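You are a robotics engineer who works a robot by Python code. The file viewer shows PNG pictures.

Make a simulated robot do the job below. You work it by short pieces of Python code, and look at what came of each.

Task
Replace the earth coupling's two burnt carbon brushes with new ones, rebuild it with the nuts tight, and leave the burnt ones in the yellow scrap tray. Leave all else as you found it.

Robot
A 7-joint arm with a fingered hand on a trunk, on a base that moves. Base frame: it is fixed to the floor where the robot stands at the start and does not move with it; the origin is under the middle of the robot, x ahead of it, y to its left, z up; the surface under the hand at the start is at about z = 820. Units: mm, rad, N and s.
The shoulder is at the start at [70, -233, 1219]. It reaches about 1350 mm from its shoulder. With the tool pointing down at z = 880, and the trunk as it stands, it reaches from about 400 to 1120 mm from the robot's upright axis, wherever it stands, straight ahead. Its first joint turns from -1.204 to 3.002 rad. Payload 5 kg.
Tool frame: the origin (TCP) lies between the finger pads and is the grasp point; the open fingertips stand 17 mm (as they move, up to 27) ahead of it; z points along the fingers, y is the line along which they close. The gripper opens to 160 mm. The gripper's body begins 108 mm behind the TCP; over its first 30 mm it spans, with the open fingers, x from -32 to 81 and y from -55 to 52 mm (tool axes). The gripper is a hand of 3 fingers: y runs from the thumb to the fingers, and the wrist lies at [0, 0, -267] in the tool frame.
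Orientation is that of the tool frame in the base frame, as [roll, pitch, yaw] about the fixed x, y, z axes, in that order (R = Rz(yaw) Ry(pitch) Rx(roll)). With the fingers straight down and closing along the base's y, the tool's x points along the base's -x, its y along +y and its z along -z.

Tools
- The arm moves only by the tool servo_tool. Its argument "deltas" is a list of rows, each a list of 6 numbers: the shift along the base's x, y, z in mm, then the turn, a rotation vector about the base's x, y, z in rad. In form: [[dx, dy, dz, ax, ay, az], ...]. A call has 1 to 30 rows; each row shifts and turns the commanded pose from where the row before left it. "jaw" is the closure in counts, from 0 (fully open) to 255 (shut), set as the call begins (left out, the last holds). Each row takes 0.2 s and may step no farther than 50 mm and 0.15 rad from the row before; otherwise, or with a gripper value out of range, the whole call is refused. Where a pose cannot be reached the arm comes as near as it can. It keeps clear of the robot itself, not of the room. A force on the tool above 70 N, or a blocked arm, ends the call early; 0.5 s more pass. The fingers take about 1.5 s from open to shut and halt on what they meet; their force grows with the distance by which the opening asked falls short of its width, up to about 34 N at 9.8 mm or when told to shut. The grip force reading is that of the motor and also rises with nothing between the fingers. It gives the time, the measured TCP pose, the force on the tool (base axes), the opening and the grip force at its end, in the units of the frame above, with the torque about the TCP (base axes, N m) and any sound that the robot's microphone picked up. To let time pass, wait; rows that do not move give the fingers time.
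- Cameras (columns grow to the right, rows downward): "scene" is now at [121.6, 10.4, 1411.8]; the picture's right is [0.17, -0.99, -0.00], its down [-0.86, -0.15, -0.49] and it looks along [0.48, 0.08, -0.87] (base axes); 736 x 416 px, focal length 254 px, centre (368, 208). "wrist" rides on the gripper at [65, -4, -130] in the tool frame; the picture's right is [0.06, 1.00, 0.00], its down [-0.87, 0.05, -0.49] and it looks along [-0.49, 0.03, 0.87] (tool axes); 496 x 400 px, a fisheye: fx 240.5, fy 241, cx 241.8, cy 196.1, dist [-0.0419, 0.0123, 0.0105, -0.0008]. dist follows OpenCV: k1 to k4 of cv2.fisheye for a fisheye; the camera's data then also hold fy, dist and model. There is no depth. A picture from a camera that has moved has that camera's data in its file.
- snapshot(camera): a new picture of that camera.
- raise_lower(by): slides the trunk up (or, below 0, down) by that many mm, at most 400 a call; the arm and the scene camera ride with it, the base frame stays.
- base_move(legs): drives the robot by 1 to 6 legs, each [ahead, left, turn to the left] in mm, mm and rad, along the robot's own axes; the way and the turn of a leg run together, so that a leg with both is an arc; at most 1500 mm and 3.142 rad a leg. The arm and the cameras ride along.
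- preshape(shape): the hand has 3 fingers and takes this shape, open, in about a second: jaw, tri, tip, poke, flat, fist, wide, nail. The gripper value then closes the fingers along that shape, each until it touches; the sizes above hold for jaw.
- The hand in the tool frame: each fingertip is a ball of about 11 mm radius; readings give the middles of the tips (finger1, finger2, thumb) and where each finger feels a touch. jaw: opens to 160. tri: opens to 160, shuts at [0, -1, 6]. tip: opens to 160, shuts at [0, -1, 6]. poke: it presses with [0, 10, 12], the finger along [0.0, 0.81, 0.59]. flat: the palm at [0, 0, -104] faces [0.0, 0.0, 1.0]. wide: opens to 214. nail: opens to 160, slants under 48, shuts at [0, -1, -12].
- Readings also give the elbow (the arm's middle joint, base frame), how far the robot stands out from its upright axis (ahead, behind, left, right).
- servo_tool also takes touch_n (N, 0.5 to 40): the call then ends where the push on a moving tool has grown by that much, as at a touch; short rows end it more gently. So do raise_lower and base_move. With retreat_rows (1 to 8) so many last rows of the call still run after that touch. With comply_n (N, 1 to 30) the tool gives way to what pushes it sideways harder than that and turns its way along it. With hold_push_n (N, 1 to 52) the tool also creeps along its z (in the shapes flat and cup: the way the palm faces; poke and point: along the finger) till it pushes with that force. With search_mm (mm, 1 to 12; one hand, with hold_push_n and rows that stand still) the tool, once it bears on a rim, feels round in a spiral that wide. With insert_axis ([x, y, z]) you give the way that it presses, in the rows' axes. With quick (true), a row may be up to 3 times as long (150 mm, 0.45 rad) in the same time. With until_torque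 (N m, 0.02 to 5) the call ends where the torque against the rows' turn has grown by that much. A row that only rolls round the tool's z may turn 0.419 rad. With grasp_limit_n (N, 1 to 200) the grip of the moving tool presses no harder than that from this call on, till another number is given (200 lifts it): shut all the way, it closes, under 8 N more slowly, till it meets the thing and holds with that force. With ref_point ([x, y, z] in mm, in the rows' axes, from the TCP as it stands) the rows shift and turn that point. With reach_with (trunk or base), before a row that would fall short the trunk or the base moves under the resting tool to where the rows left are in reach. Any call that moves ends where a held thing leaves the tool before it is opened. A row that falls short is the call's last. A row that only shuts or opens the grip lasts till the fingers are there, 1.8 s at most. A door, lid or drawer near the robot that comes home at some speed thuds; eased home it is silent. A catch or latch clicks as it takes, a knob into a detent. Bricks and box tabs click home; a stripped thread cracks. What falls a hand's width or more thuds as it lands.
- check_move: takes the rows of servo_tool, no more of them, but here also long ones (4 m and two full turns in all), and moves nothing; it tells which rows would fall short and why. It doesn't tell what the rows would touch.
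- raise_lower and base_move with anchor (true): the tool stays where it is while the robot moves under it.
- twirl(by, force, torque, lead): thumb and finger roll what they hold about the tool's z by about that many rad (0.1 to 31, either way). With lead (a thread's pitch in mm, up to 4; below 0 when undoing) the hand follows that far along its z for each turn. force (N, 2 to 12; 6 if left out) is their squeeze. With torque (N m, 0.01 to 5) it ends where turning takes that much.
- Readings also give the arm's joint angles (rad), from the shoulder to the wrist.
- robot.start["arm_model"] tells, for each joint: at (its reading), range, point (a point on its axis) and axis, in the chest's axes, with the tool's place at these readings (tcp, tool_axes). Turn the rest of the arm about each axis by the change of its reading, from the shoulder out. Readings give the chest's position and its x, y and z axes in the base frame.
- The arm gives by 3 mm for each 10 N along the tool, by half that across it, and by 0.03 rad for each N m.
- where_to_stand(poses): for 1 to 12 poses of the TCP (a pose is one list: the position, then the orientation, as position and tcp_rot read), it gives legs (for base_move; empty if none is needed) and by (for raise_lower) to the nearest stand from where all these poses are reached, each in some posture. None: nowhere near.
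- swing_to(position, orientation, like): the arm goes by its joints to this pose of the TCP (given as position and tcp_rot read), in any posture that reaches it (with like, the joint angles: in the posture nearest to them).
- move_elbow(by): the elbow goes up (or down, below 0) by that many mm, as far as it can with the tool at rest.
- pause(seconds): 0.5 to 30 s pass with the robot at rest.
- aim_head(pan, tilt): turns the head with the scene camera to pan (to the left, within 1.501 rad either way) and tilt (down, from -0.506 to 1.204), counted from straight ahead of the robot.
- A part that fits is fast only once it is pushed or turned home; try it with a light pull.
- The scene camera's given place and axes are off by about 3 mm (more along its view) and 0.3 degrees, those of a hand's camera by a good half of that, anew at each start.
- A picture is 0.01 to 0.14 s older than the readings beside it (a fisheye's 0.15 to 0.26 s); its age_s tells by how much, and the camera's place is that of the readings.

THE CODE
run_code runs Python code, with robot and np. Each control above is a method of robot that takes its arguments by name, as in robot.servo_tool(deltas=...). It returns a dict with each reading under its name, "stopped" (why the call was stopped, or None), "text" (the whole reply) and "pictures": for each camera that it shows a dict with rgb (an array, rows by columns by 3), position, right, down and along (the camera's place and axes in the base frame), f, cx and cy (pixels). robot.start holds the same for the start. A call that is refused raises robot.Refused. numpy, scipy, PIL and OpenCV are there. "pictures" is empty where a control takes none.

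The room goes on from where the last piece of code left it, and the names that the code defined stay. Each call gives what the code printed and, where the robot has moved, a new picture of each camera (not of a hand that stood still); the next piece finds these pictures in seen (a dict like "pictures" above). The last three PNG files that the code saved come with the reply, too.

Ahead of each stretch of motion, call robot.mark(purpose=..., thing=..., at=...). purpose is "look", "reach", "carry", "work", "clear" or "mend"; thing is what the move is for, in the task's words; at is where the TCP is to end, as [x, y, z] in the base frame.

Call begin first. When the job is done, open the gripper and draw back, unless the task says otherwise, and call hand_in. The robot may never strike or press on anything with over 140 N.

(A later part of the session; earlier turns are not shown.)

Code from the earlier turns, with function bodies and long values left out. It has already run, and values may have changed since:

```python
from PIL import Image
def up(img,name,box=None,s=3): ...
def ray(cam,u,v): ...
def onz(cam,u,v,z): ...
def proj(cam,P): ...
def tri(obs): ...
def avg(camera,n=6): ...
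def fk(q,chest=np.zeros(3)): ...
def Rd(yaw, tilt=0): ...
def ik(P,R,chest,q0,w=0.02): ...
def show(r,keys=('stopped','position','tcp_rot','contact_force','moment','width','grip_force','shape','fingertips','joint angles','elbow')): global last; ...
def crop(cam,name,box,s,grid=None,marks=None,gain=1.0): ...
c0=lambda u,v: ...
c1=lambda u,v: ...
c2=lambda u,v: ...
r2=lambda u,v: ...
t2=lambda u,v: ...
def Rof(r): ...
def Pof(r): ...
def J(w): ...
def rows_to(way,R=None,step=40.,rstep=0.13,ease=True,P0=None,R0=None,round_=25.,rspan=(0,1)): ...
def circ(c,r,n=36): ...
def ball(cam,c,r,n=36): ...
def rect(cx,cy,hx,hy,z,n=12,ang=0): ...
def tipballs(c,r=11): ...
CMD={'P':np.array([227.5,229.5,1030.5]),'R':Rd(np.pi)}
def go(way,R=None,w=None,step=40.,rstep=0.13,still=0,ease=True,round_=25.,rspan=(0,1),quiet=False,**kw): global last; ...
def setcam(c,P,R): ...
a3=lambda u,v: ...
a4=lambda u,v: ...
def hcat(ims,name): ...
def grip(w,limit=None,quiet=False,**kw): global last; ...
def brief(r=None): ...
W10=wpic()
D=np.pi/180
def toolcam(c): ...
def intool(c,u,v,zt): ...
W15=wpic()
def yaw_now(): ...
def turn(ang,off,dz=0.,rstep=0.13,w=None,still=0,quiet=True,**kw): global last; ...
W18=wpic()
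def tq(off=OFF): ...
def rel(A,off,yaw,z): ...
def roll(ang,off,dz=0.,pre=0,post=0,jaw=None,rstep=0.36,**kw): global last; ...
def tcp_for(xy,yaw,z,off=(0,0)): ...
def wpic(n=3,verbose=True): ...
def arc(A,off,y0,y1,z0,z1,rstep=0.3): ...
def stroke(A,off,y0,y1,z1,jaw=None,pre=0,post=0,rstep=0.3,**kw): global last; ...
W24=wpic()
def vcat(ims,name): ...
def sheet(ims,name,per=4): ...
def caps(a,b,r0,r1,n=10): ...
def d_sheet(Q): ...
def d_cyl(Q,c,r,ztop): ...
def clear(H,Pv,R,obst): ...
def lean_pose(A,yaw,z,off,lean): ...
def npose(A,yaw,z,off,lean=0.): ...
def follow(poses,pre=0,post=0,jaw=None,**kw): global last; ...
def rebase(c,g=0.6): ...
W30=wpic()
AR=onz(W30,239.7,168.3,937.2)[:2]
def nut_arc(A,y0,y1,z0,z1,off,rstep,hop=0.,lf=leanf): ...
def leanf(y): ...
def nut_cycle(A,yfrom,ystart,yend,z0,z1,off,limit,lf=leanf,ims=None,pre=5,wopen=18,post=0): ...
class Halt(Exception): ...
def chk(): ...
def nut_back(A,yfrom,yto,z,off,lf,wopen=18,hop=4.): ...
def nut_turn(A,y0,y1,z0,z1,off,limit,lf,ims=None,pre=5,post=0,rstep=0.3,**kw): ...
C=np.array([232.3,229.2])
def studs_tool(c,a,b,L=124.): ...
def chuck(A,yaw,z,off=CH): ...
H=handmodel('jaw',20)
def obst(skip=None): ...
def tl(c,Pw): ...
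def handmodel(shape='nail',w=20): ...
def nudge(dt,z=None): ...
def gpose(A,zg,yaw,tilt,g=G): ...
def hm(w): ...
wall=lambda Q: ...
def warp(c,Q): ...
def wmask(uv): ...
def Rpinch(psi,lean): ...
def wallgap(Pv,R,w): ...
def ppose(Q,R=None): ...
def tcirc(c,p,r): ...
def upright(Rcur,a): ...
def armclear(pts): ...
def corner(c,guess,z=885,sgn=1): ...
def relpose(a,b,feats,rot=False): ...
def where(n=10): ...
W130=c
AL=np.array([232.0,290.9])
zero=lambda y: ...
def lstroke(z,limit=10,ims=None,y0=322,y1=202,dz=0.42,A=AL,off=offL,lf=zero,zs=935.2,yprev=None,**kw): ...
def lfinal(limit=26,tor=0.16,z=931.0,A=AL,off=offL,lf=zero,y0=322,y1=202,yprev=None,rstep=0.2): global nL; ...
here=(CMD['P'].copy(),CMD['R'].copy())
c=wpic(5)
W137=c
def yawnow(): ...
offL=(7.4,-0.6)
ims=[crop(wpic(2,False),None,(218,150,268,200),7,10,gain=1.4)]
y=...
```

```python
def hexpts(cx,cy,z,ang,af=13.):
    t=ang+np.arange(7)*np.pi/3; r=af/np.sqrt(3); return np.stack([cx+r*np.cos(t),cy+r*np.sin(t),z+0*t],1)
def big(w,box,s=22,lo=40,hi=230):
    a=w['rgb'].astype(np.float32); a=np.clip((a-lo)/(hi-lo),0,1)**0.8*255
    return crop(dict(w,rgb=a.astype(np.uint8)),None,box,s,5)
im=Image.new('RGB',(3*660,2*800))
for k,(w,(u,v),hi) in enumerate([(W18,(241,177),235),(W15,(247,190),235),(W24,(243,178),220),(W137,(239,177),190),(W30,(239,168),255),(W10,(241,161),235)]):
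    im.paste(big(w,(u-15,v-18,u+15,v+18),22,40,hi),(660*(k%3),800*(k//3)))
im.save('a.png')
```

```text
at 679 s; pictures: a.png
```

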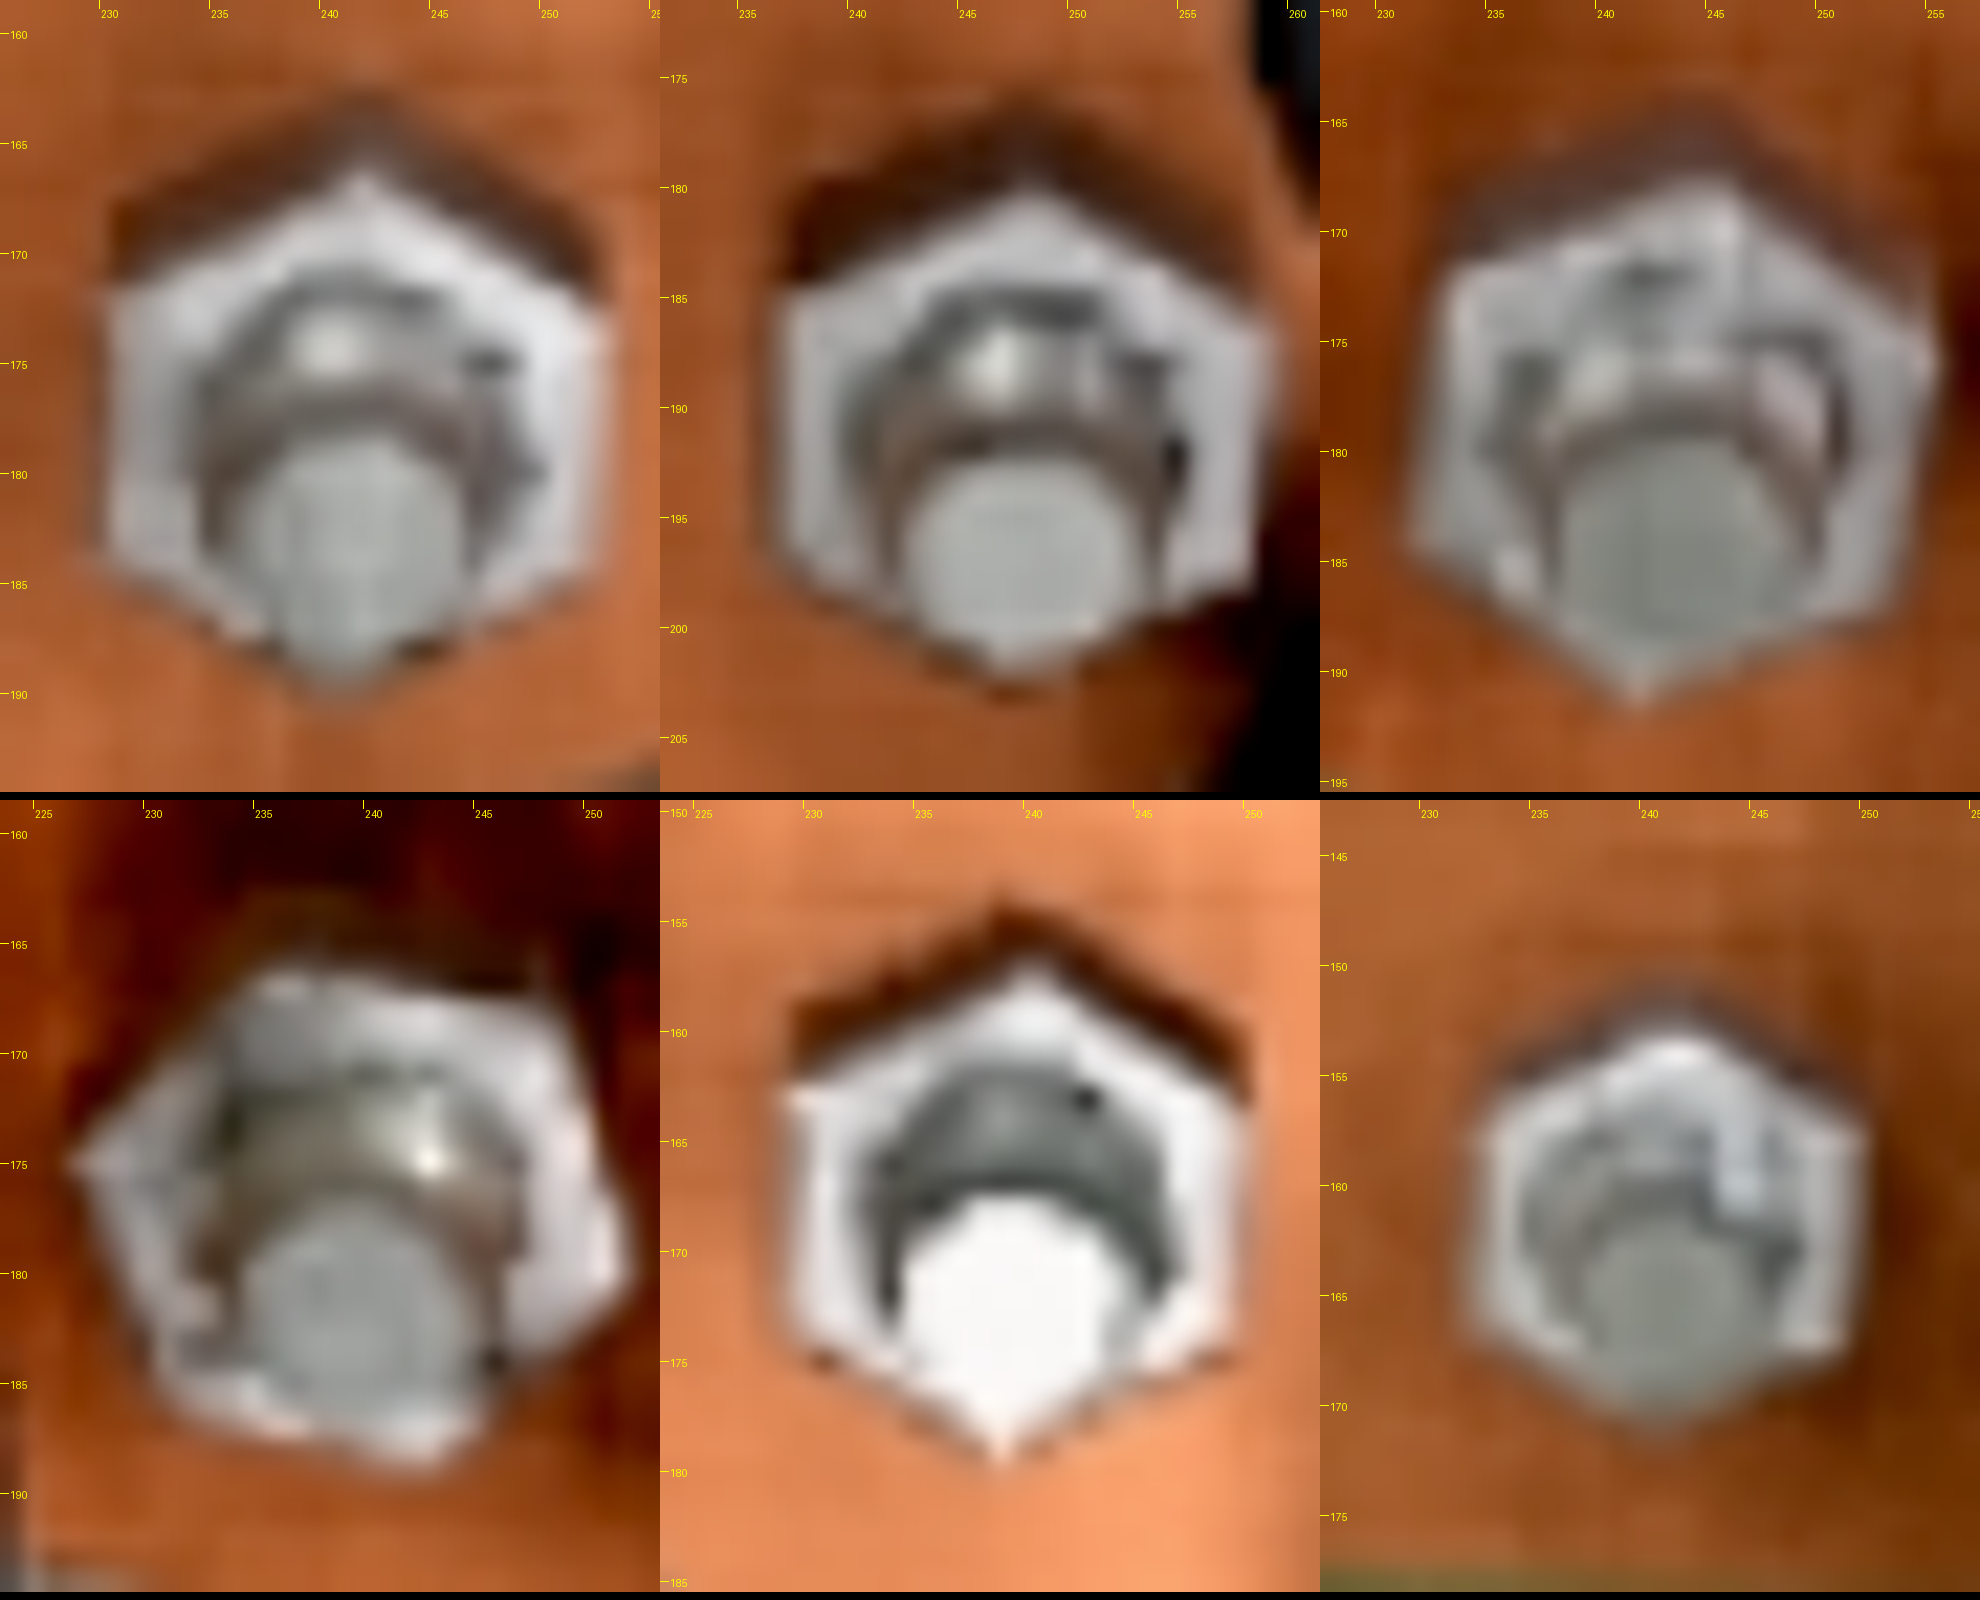

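```python
robot.mark(purpose='clear',thing='left nut',at=[float(x) for x in CMD['P']+[0,0,2]])
last=robot.servo_tool(deltas=[[0.]*6]*2+[[0,0,1.0,0,0,0]],jaw=J(21)); CMD['P'][2]+=1; brief(); chk()
c=wpic(8); W138=c
hcat([big(W18,(226,159,256,195),22,40,235),big(W137,(224,159,254,195),22,40,190),big(c,(224,157,254,193),22,40,190)],'a.png')
```

```text
t 681.9 P [230.3, 296.5, 932.0] rot [3.139, -0.003, -1.358] F [-0.3, 0.7, 0.3] M [0.0, 0.0, -0.01] w 21.3 g 0.1 []
TCP meas [229.8 295.2 932.1] cmd [231.3 297.  931.8]
at 682 s; pictures: scene, wrist, a.png
```

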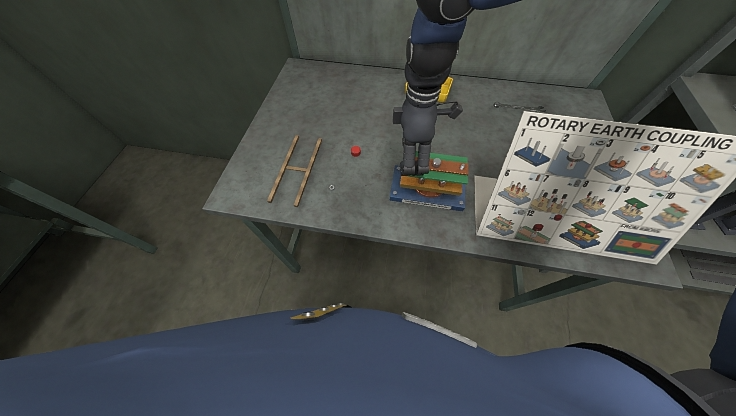

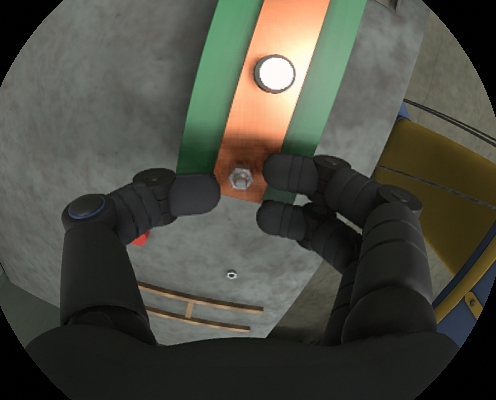

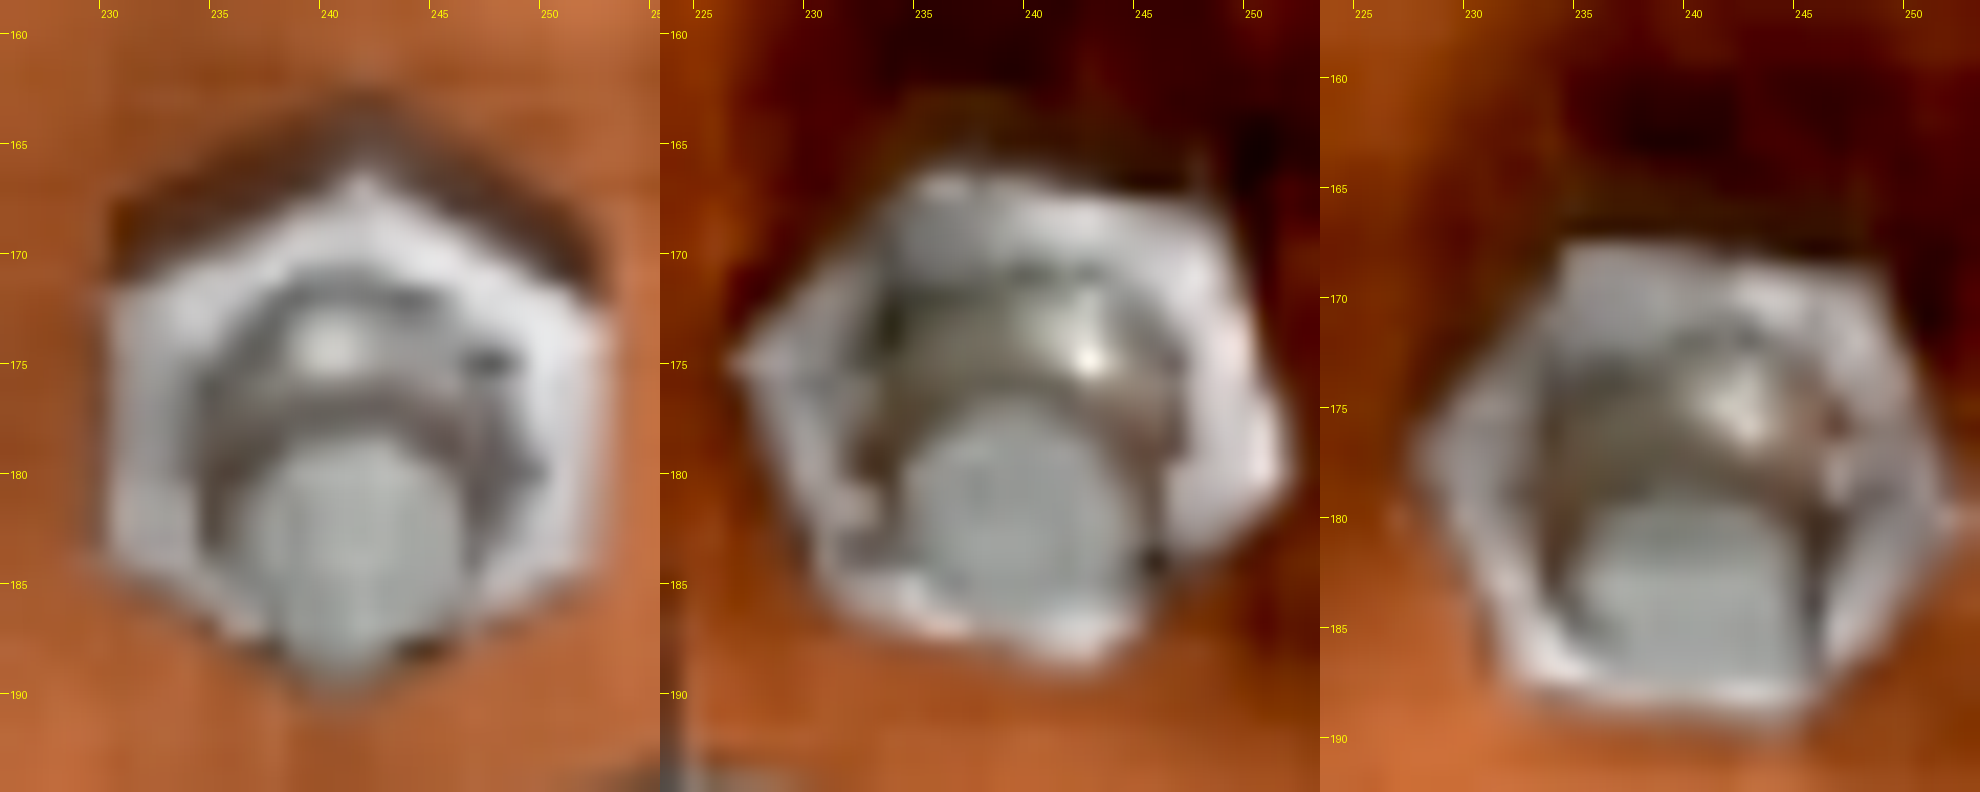

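```python
p2=onz(c,231.5,274.5,827.2); print(p2)
crop(c,'a.png',(215,258,250,290),20,10,gain=1.2)
```

```text
[189.287 488.941 827.2  ]
at 682 s; pictures: a.png
```

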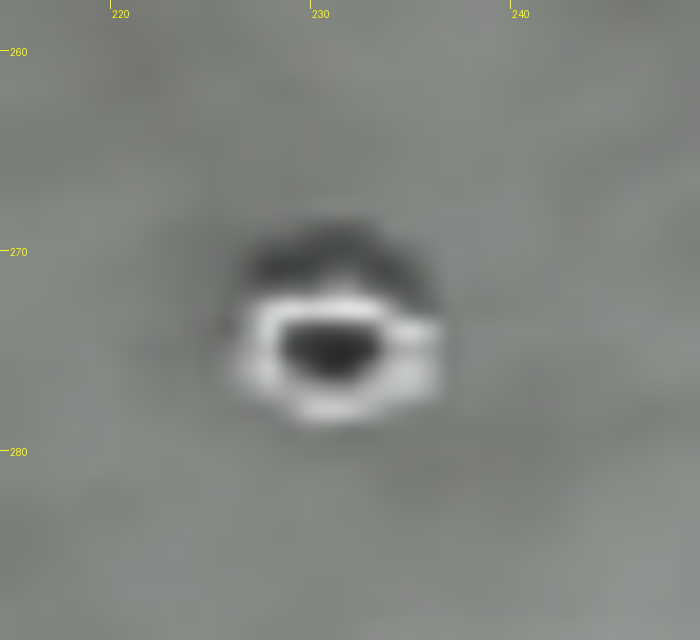

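```python
N2=np.array([189.2,494.0]); offP=(7.5,-0.4)
Pn=tcp_for(N2,300*D,833,offP)
robot.mark(purpose='reach',thing='right nut',at=[float(Pn[0]),float(Pn[1]),820])
go([[229,302,955],[212,390,945],Pn+[0,-3,32],Pn],R=Rd(300*D),step=42,round_=40,quiet=True); brief(); chk()
c=wpic(5); W139=c
crop(c,'a.png',(205,135,285,215),11,10,marks=[[*N2,827.2]],gain=1.3)
```

```text
t 683.9 P [187.2, 499.6, 834.4] rot [3.138, 0.001, -1.047] F [-0.3, 0.4, 0.5] M [0.0, 0.01, -0.05] w 21.3 g 0.1 []
TCP meas [187.3 499.3 834.8] cmd [186.8 499.8 833. ]
at 684 s; pictures: scene, wrist, a.png
```

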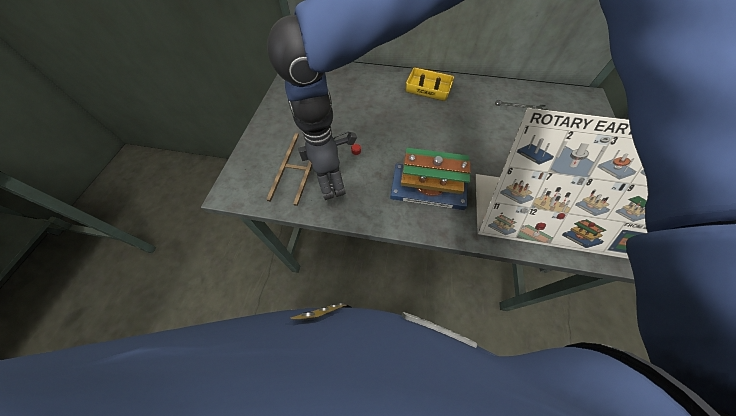

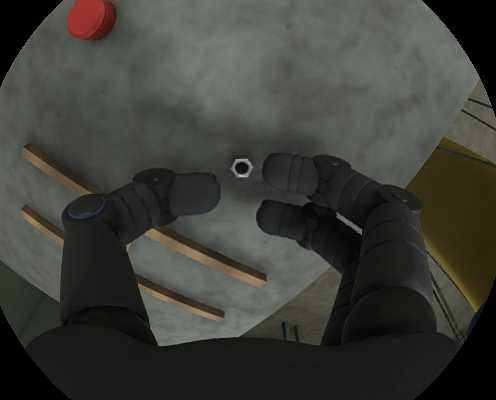

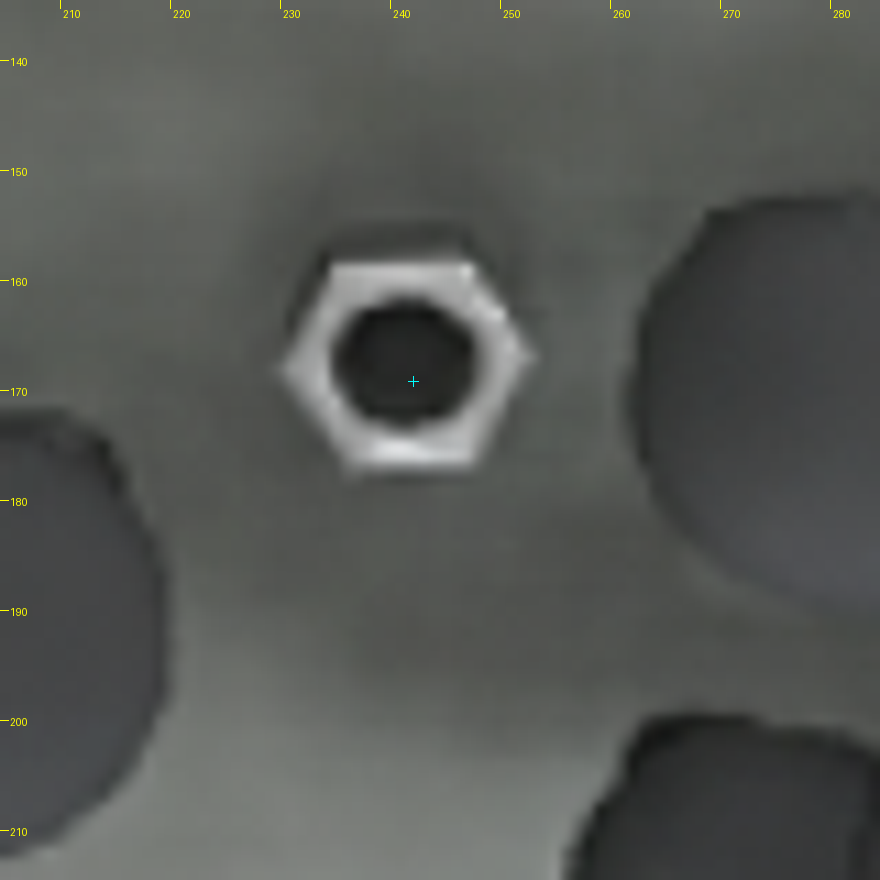

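```python
q=intool(c,241.5,167.6,834.8-827.2); print(q)
Pn=nudge((q[0]-7.2,q[1]+0.3),827); Pn[:2]+=0.4*(c['Pm']-CMD['P'])[:2]
go([Pn,np.r_[Pn[:2],816.5]],step=2.5,ease=False,round_=1,touch_n=2.5,quiet=True); brief(); print(last['fingertips'])
c=wpic(4); W140=c; CMD['P'][:2]=Pn[:2]
crop(c,'a.png',(205,135,285,215),11,10,marks=[[*N2,827.2]],gain=1.3)
```

```text
[ 7.88  -0.601  7.6  ]
t 686.1 P [186.0, 500.0, 818.5] rot [3.139, -0.001, -1.047] F [-0.6, 0.4, 0.1] M [0.0, 0.02, -0.04] w 21.4 g 0.1 ["stopped in row 7: the force on the tool changed by as much as was asked; the commanded pose now lies on the row's line, as far along as the tool got"]
[[15.1, 20.6, -11.2], [-15.2, 20.6, -12.0], [0.3, -22.9, -12.8]]
TCP meas [186.6 499.4 818.7] cmd [186.  500.  818.5]
at 686 s; pictures: scene, wrist, a.png
```

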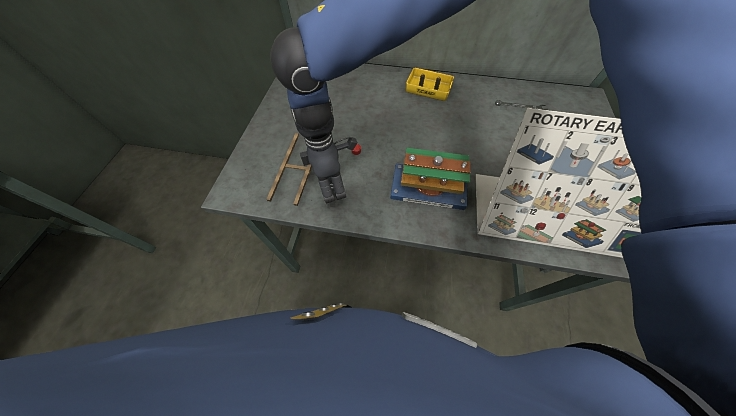

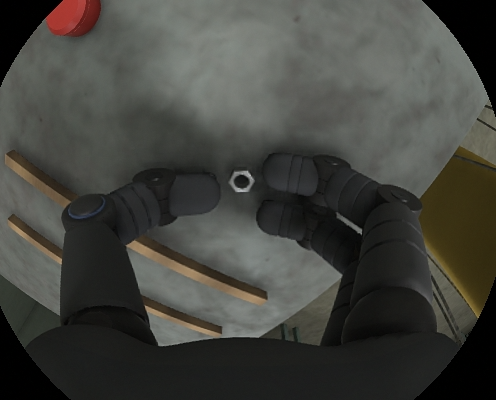

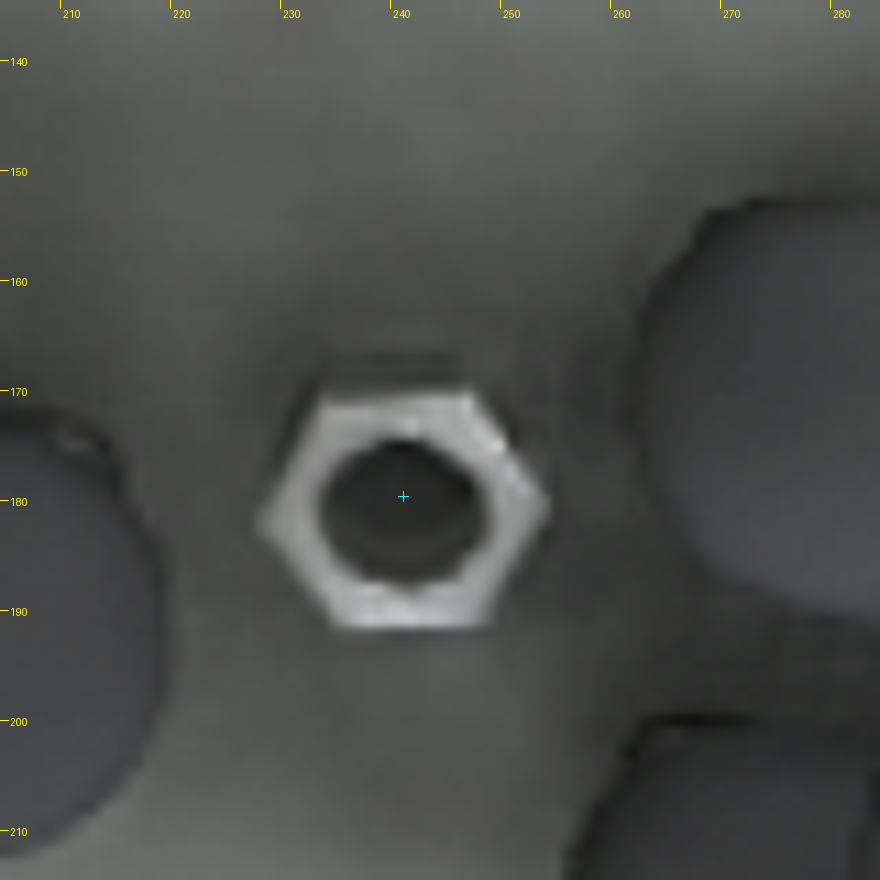

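```python
last=robot.servo_tool(deltas=[[0,0,0.3,0,0,0]]+[[0.]*6]*6,jaw=255,grasp_limit_n=7); CMD['P'][2]+=0.3; brief(); chk(); print(last['fingertips'])
c=wpic(4); W141=c
ok='touch' in last['text']
hcat([crop(W130,None,(215,155,265,205),14,10,gain=1.5),crop(c,None,(215,155,265,205),14,10,gain=1.5)],'a.png')
```

```text
t 688.5 P [185.9, 499.9, 819.0] rot [3.139, -0.001, -1.047] F [-0.3, 0.3, 0.4] M [0.01, 0.03, 0.03] w 3.0 g 3.2 ['mean force: [0.14, -0.14, 1.08]', 'touch: [[10.2, 6.1, -2.3], -, [3.2, -7.1, -7.5]]']
[[15.0, 11.7, -10.7], [-14.5, 7.8, -13.2], [-0.7, -15.4, -13.6]]
TCP meas [186.6 499.3 819.2] cmd [187.6 499.1 818.8]
at 688 s; pictures: scene, wrist, a.png
```

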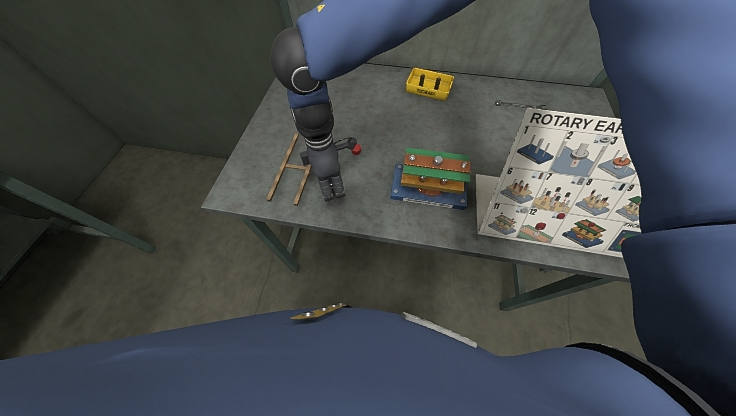

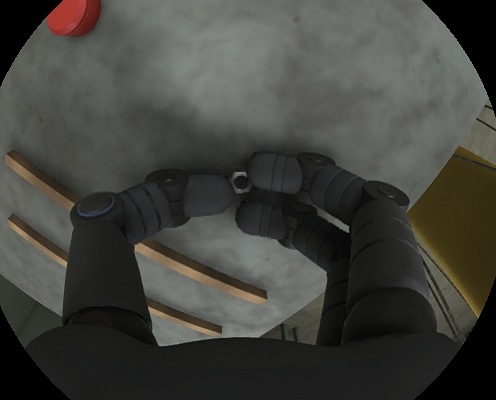

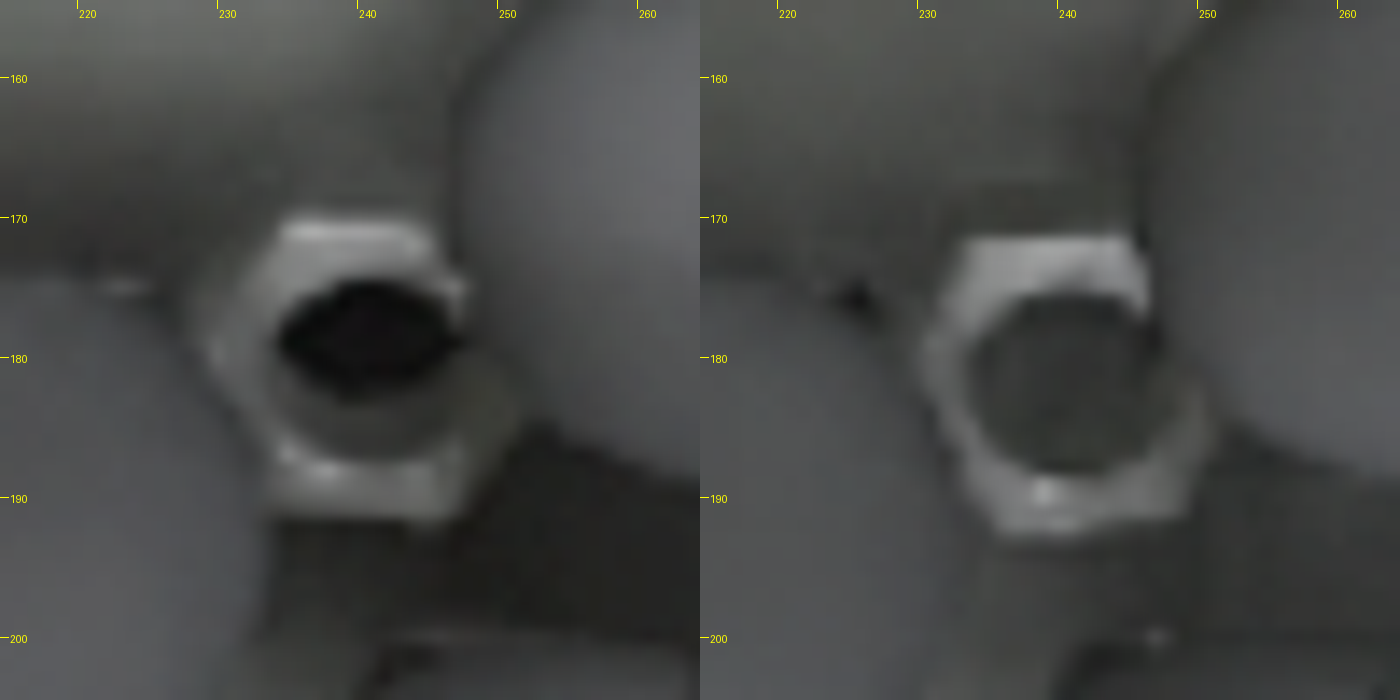

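```python
Pg,Rg=npose(AR,317*D,936,(6.5,-0.8),leanf(317*D))
robot.mark(purpose='carry',thing='right nut',at=[float(x) for x in Pg])
last=robot.servo_tool(deltas=[[0.]*6]*3); brief(); chk()
if last['grip_force']>4.5:
    last=robot.servo_tool(deltas=[[0,0,2,0,0,0],[0,0,6,0,0,0],[0,0,8,0,0,0],[0,0,8,0,0,0]]); CMD['P'][2]+=24; brief(); chk()
c=wpic(6); W142=c
hcat([crop(W141,None,(215,155,265,205),14,10,gain=1.5),crop(c,None,(215,155,265,205),14,10,gain=1.5)],'a.png')
H=handmodel('nail',2); ob={'sheet':d_sheet,'shaft':lambda Q:d_cyl(Q,C,10,946.5)}
for z in (975,966,955,945,936):
    Pv,R=lean_pose(AR,317*D,z,(6.5,-0.8),leanf(317*D)); print(z,clear(H,Pv,R,ob))
```

```text
t 689.5 P [186.5, 500.1, 818.9] rot [3.139, -0.001, -1.047] F [0.9, 0.6, 3.2] M [-0.05, 0.0, 0.01] w 2.6 g 6.9 ['mean force: [-0.07, 0.04, 2.25]', 'touch: [[9.3, 6.2, -2.3], -, [3.0, -7.2, -4.7]]']
t 690.6 P [188.0, 499.1, 825.1] rot [3.139, -0.001, -1.047] F [-0.1, -0.4, -0.3] M [0.0, -0.02, 0.0] w 0.0 g 6.1 ['stopped in row 4: the held thing left the tool; the commanded pose is now the measured one']
t 690.6 P [188.0, 499.1, 825.1] rot [3.139, -0.001, -1.047] F [-0.1, -0.4, -0.3] M [0.0, -0.02, 0.0] w 0.0 g 6.1 ['stopped in row 4: the held thing left the tool; the commanded pose is now the measured one']
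Traceback (most recent call last):
  File "code189", line 5, in <module>
    last=robot.servo_tool(deltas=[[0,0,2,0,0,0],[0,0,6,0,0,0],[0,0,8,0,0,0],[0,0,8,0,0,0]]); CMD['P'][2]+=24; brief(); chk()
                                                                                                                       ~~~^^
  File "code58", line 4, in chk
    if last['stopped']: brief(); raise Halt(last['stopped'])
                                 ^^^^^^^^^^^^^^^^^^^^^^^^^^^
Halt: stopped in row 4: the held thing left the tool; the commanded pose is now the measured one
at 691 s; pictures: scene, wrist
```

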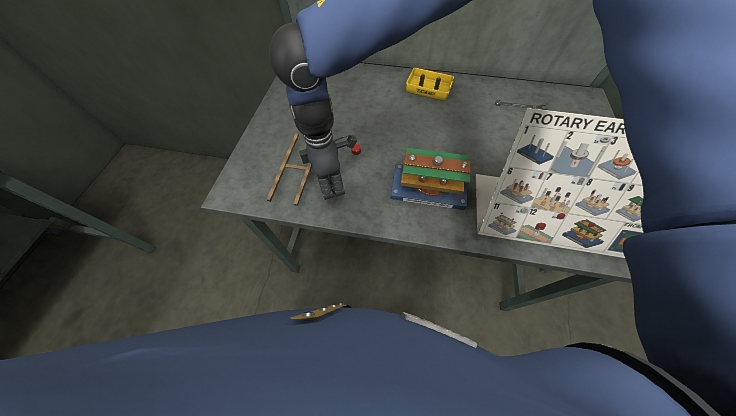

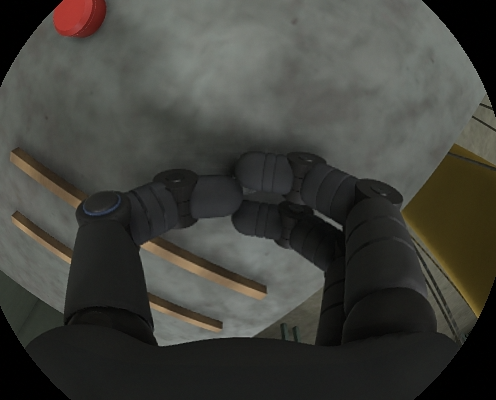

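```python
CMD['P']=Pof(last); CMD['R']=Rd(300*D)
robot.mark(purpose='mend',thing='right nut',at=[187,499.5,832])
last=robot.servo_tool(deltas=[[0,0,4,0,0,0],[0,0,3,0,0,0],[0.]*6,[0.]*6],jaw=J(21)); CMD['P'][2]+=7; brief(); chk()
c=wpic(6); W143=c
crop(c,'a.png',(205,135,285,215),11,10,marks=[[*N2,827.2]],gain=1.3)
```

```text
t 691.5 P [186.4, 499.5, 832.4] rot [3.139, -0.001, -1.047] F [-0.5, -0.3, 0.5] M [-0.02, 0.02, 0.01] w 18.0 g 0.0 ['mean force: [0.02, 0.04, 0.07]']
TCP meas [186.3 499.5 832.1] cmd [188.  499.1 832.1]
at 692 s; pictures: scene, wrist, a.png
```

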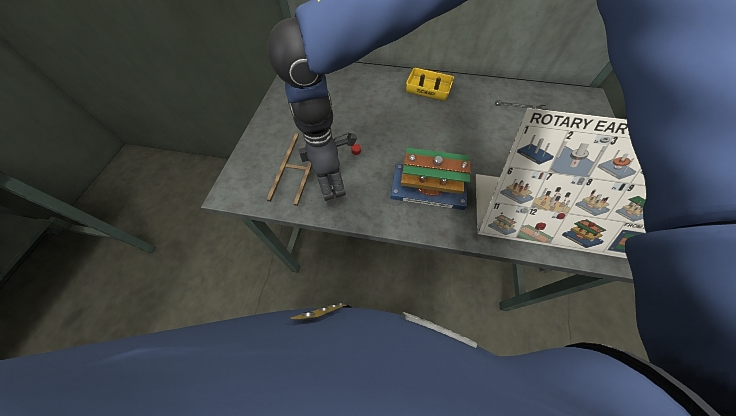

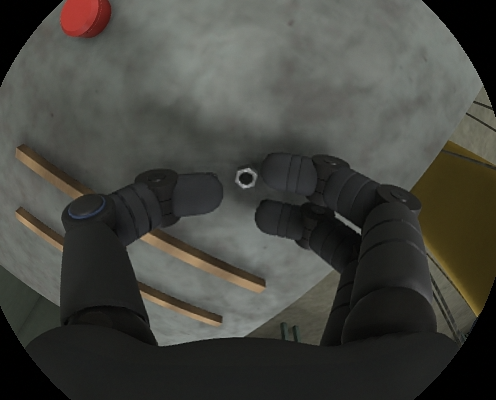

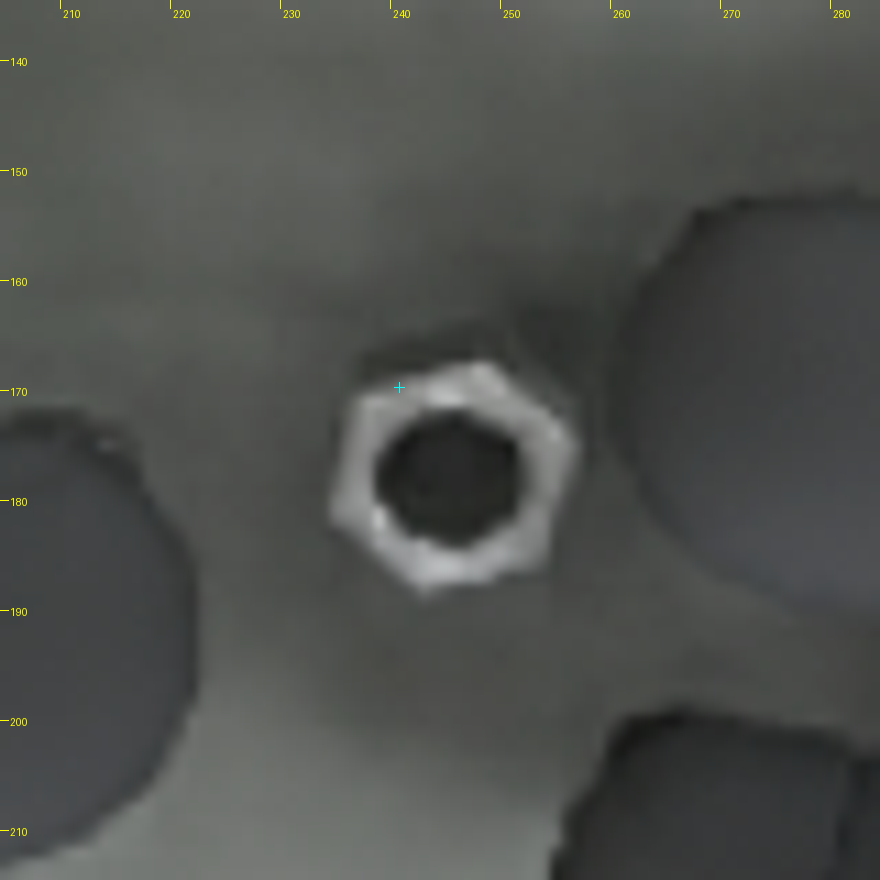

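```python
V=np.array([onz(c,u,v,827.2) for u,v in [(248.7,167.3),(257.3,175),(254,186),(243,188.7),(234.3,181.3),(236.7,170.7)]])
N2=V.mean(0)[:2]; dv=V[:,:2]-N2; a6=np.angle(np.exp(6j*np.arctan2(dv[:,1],dv[:,0])).sum())/6/D
print(N2,a6,np.linalg.norm(dv,axis=1))
# vertices along tool y <=> yaw-90 = a6 (mod 60); then 7 deg more
yaw=(a6+90+7-300)%60+300; print(yaw)
Pn=tcp_for(N2,yaw*D,826,(7.6,-0.5))
go([Pn+[0,0,3],Pn],R=Rd(yaw*D),step=4,rstep=0.13,round_=2,quiet=True); brief(); chk()
c=wpic(6); W144=c
crop(c,'a.png',(205,135,285,215),11,10,marks=[[*N2,827.2]],gain=1.3)
```

```text
[183.527 497.146] -9.890793571481062 [7.569 7.495 7.529 7.457 7.371 7.516]
327.109206428519
t 692.9 P [177.7, 501.3, 824.6] rot [-3.138, -0.002, -0.575] F [0.3, -0.1, -0.3] M [-0.04, 0.01, 0.01] w 18.5 g 0.0 []
TCP meas [178.1 500.  824.3] cmd [178.6 501.2 826. ]
at 693 s; pictures: scene, wrist, a.png
```

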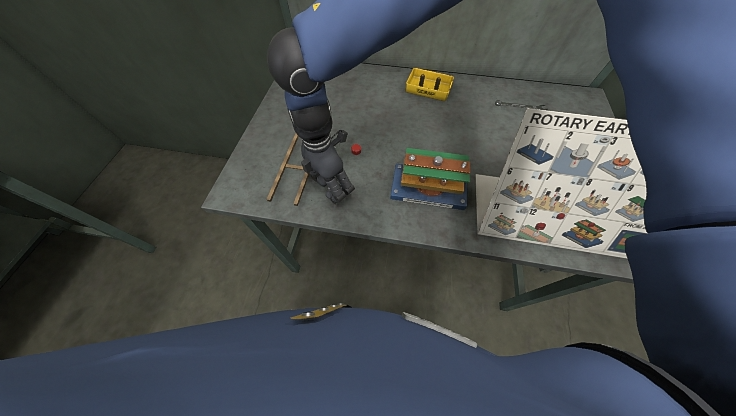

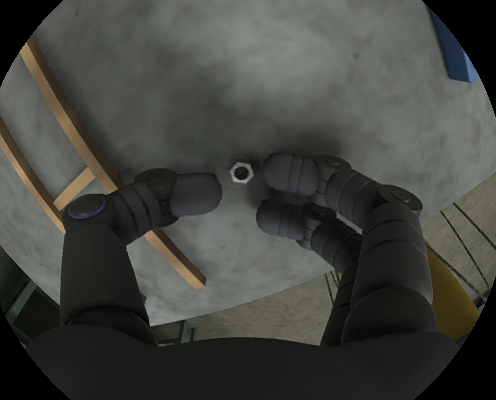

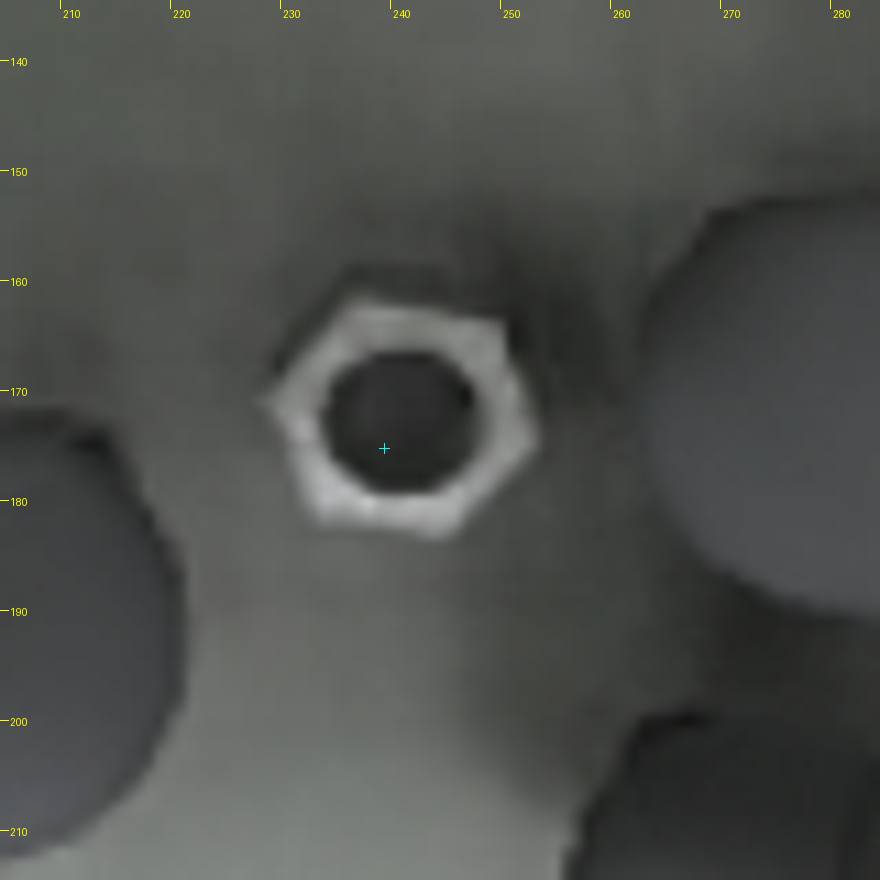

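```python
q=intool(c,241.0,172.7,824.3-827.2); print(q)
Pn=nudge((q[0]-7.5,q[1]+0.5),821.9)
go([Pn],step=2,ease=False,quiet=True); brief(); chk()
c=wpic(6); W145=c
print(relpose(W144,c,[(241,173,827.2,15),(95,172,832,12),(200,280,832,10),(460,70,835,10)]))
crop(c,'a.png',(205,135,285,215),11,10,marks=[[*N2,827.2]],gain=1.3)
```

```text
[ 9.039 -0.952 -2.9  ]
t 694.0 P [180.5, 501.7, 819.6] rot [-3.138, -0.002, -0.577] F [-0.1, -0.3, -0.5] M [0.04, 0.04, -0.01] w 18.5 g 0.1 []
TCP meas [179.7 500.9 819.8] cmd [180.2 500.7 821.9]
(array([ 2.238,  0.167, -5.159]), np.float64(0.22534126966613854))
at 694 s; pictures: scene, wrist, a.png
```

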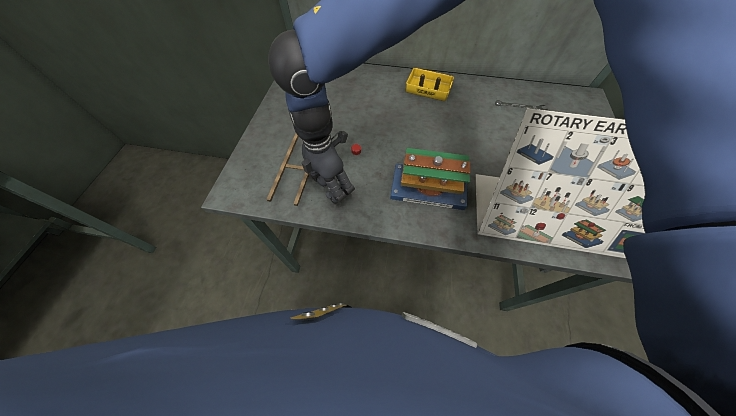

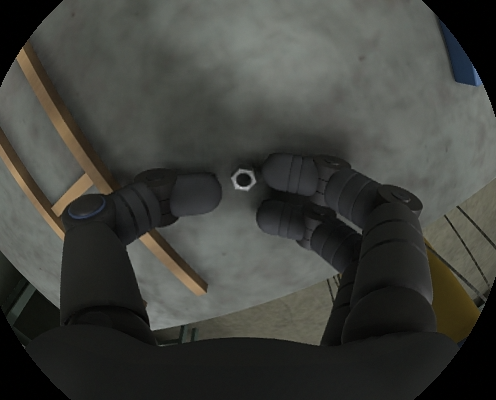

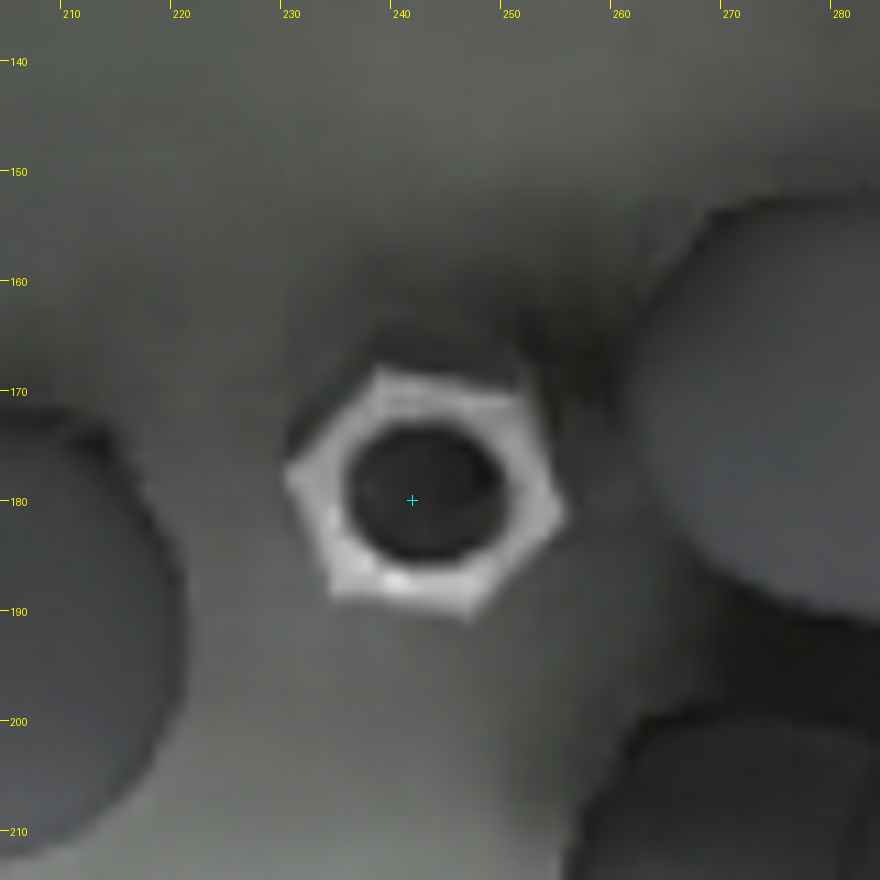

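```python
last=robot.servo_tool(deltas=[[0,0,1.0,0,0,0]]+[[0.]*6]*7,jaw=255,grasp_limit_n=7); CMD['P'][2]+=1.0; brief(); chk(); print(last['fingertips'])
c=wpic(4); W146=c
hcat([crop(W130,None,(215,155,265,205),14,10,gain=1.5),crop(c,None,(215,155,265,205),14,10,gain=1.5)],'a.png')
```

```text
t 695.7 P [180.1, 501.7, 821.9] rot [-3.138, -0.002, -0.577] F [0.7, 0.3, -0.4] M [0.0, 0.01, -0.03] w 2.1 g 6.9 ['mean force: [-0.22, -0.11, 0.23]', 'touch: [[8.6, 6.2, -0.6], -, [5.8, -5.7, -1.4]]']
[[14.9, 14.3, -10.9], [-14.9, 6.8, -13.2], [-0.3, -13.4, -12.6]]
TCP meas [179.3 500.8 821.6] cmd [180.2 500.7 822.9]
at 696 s; pictures: scene, wrist, a.png
```

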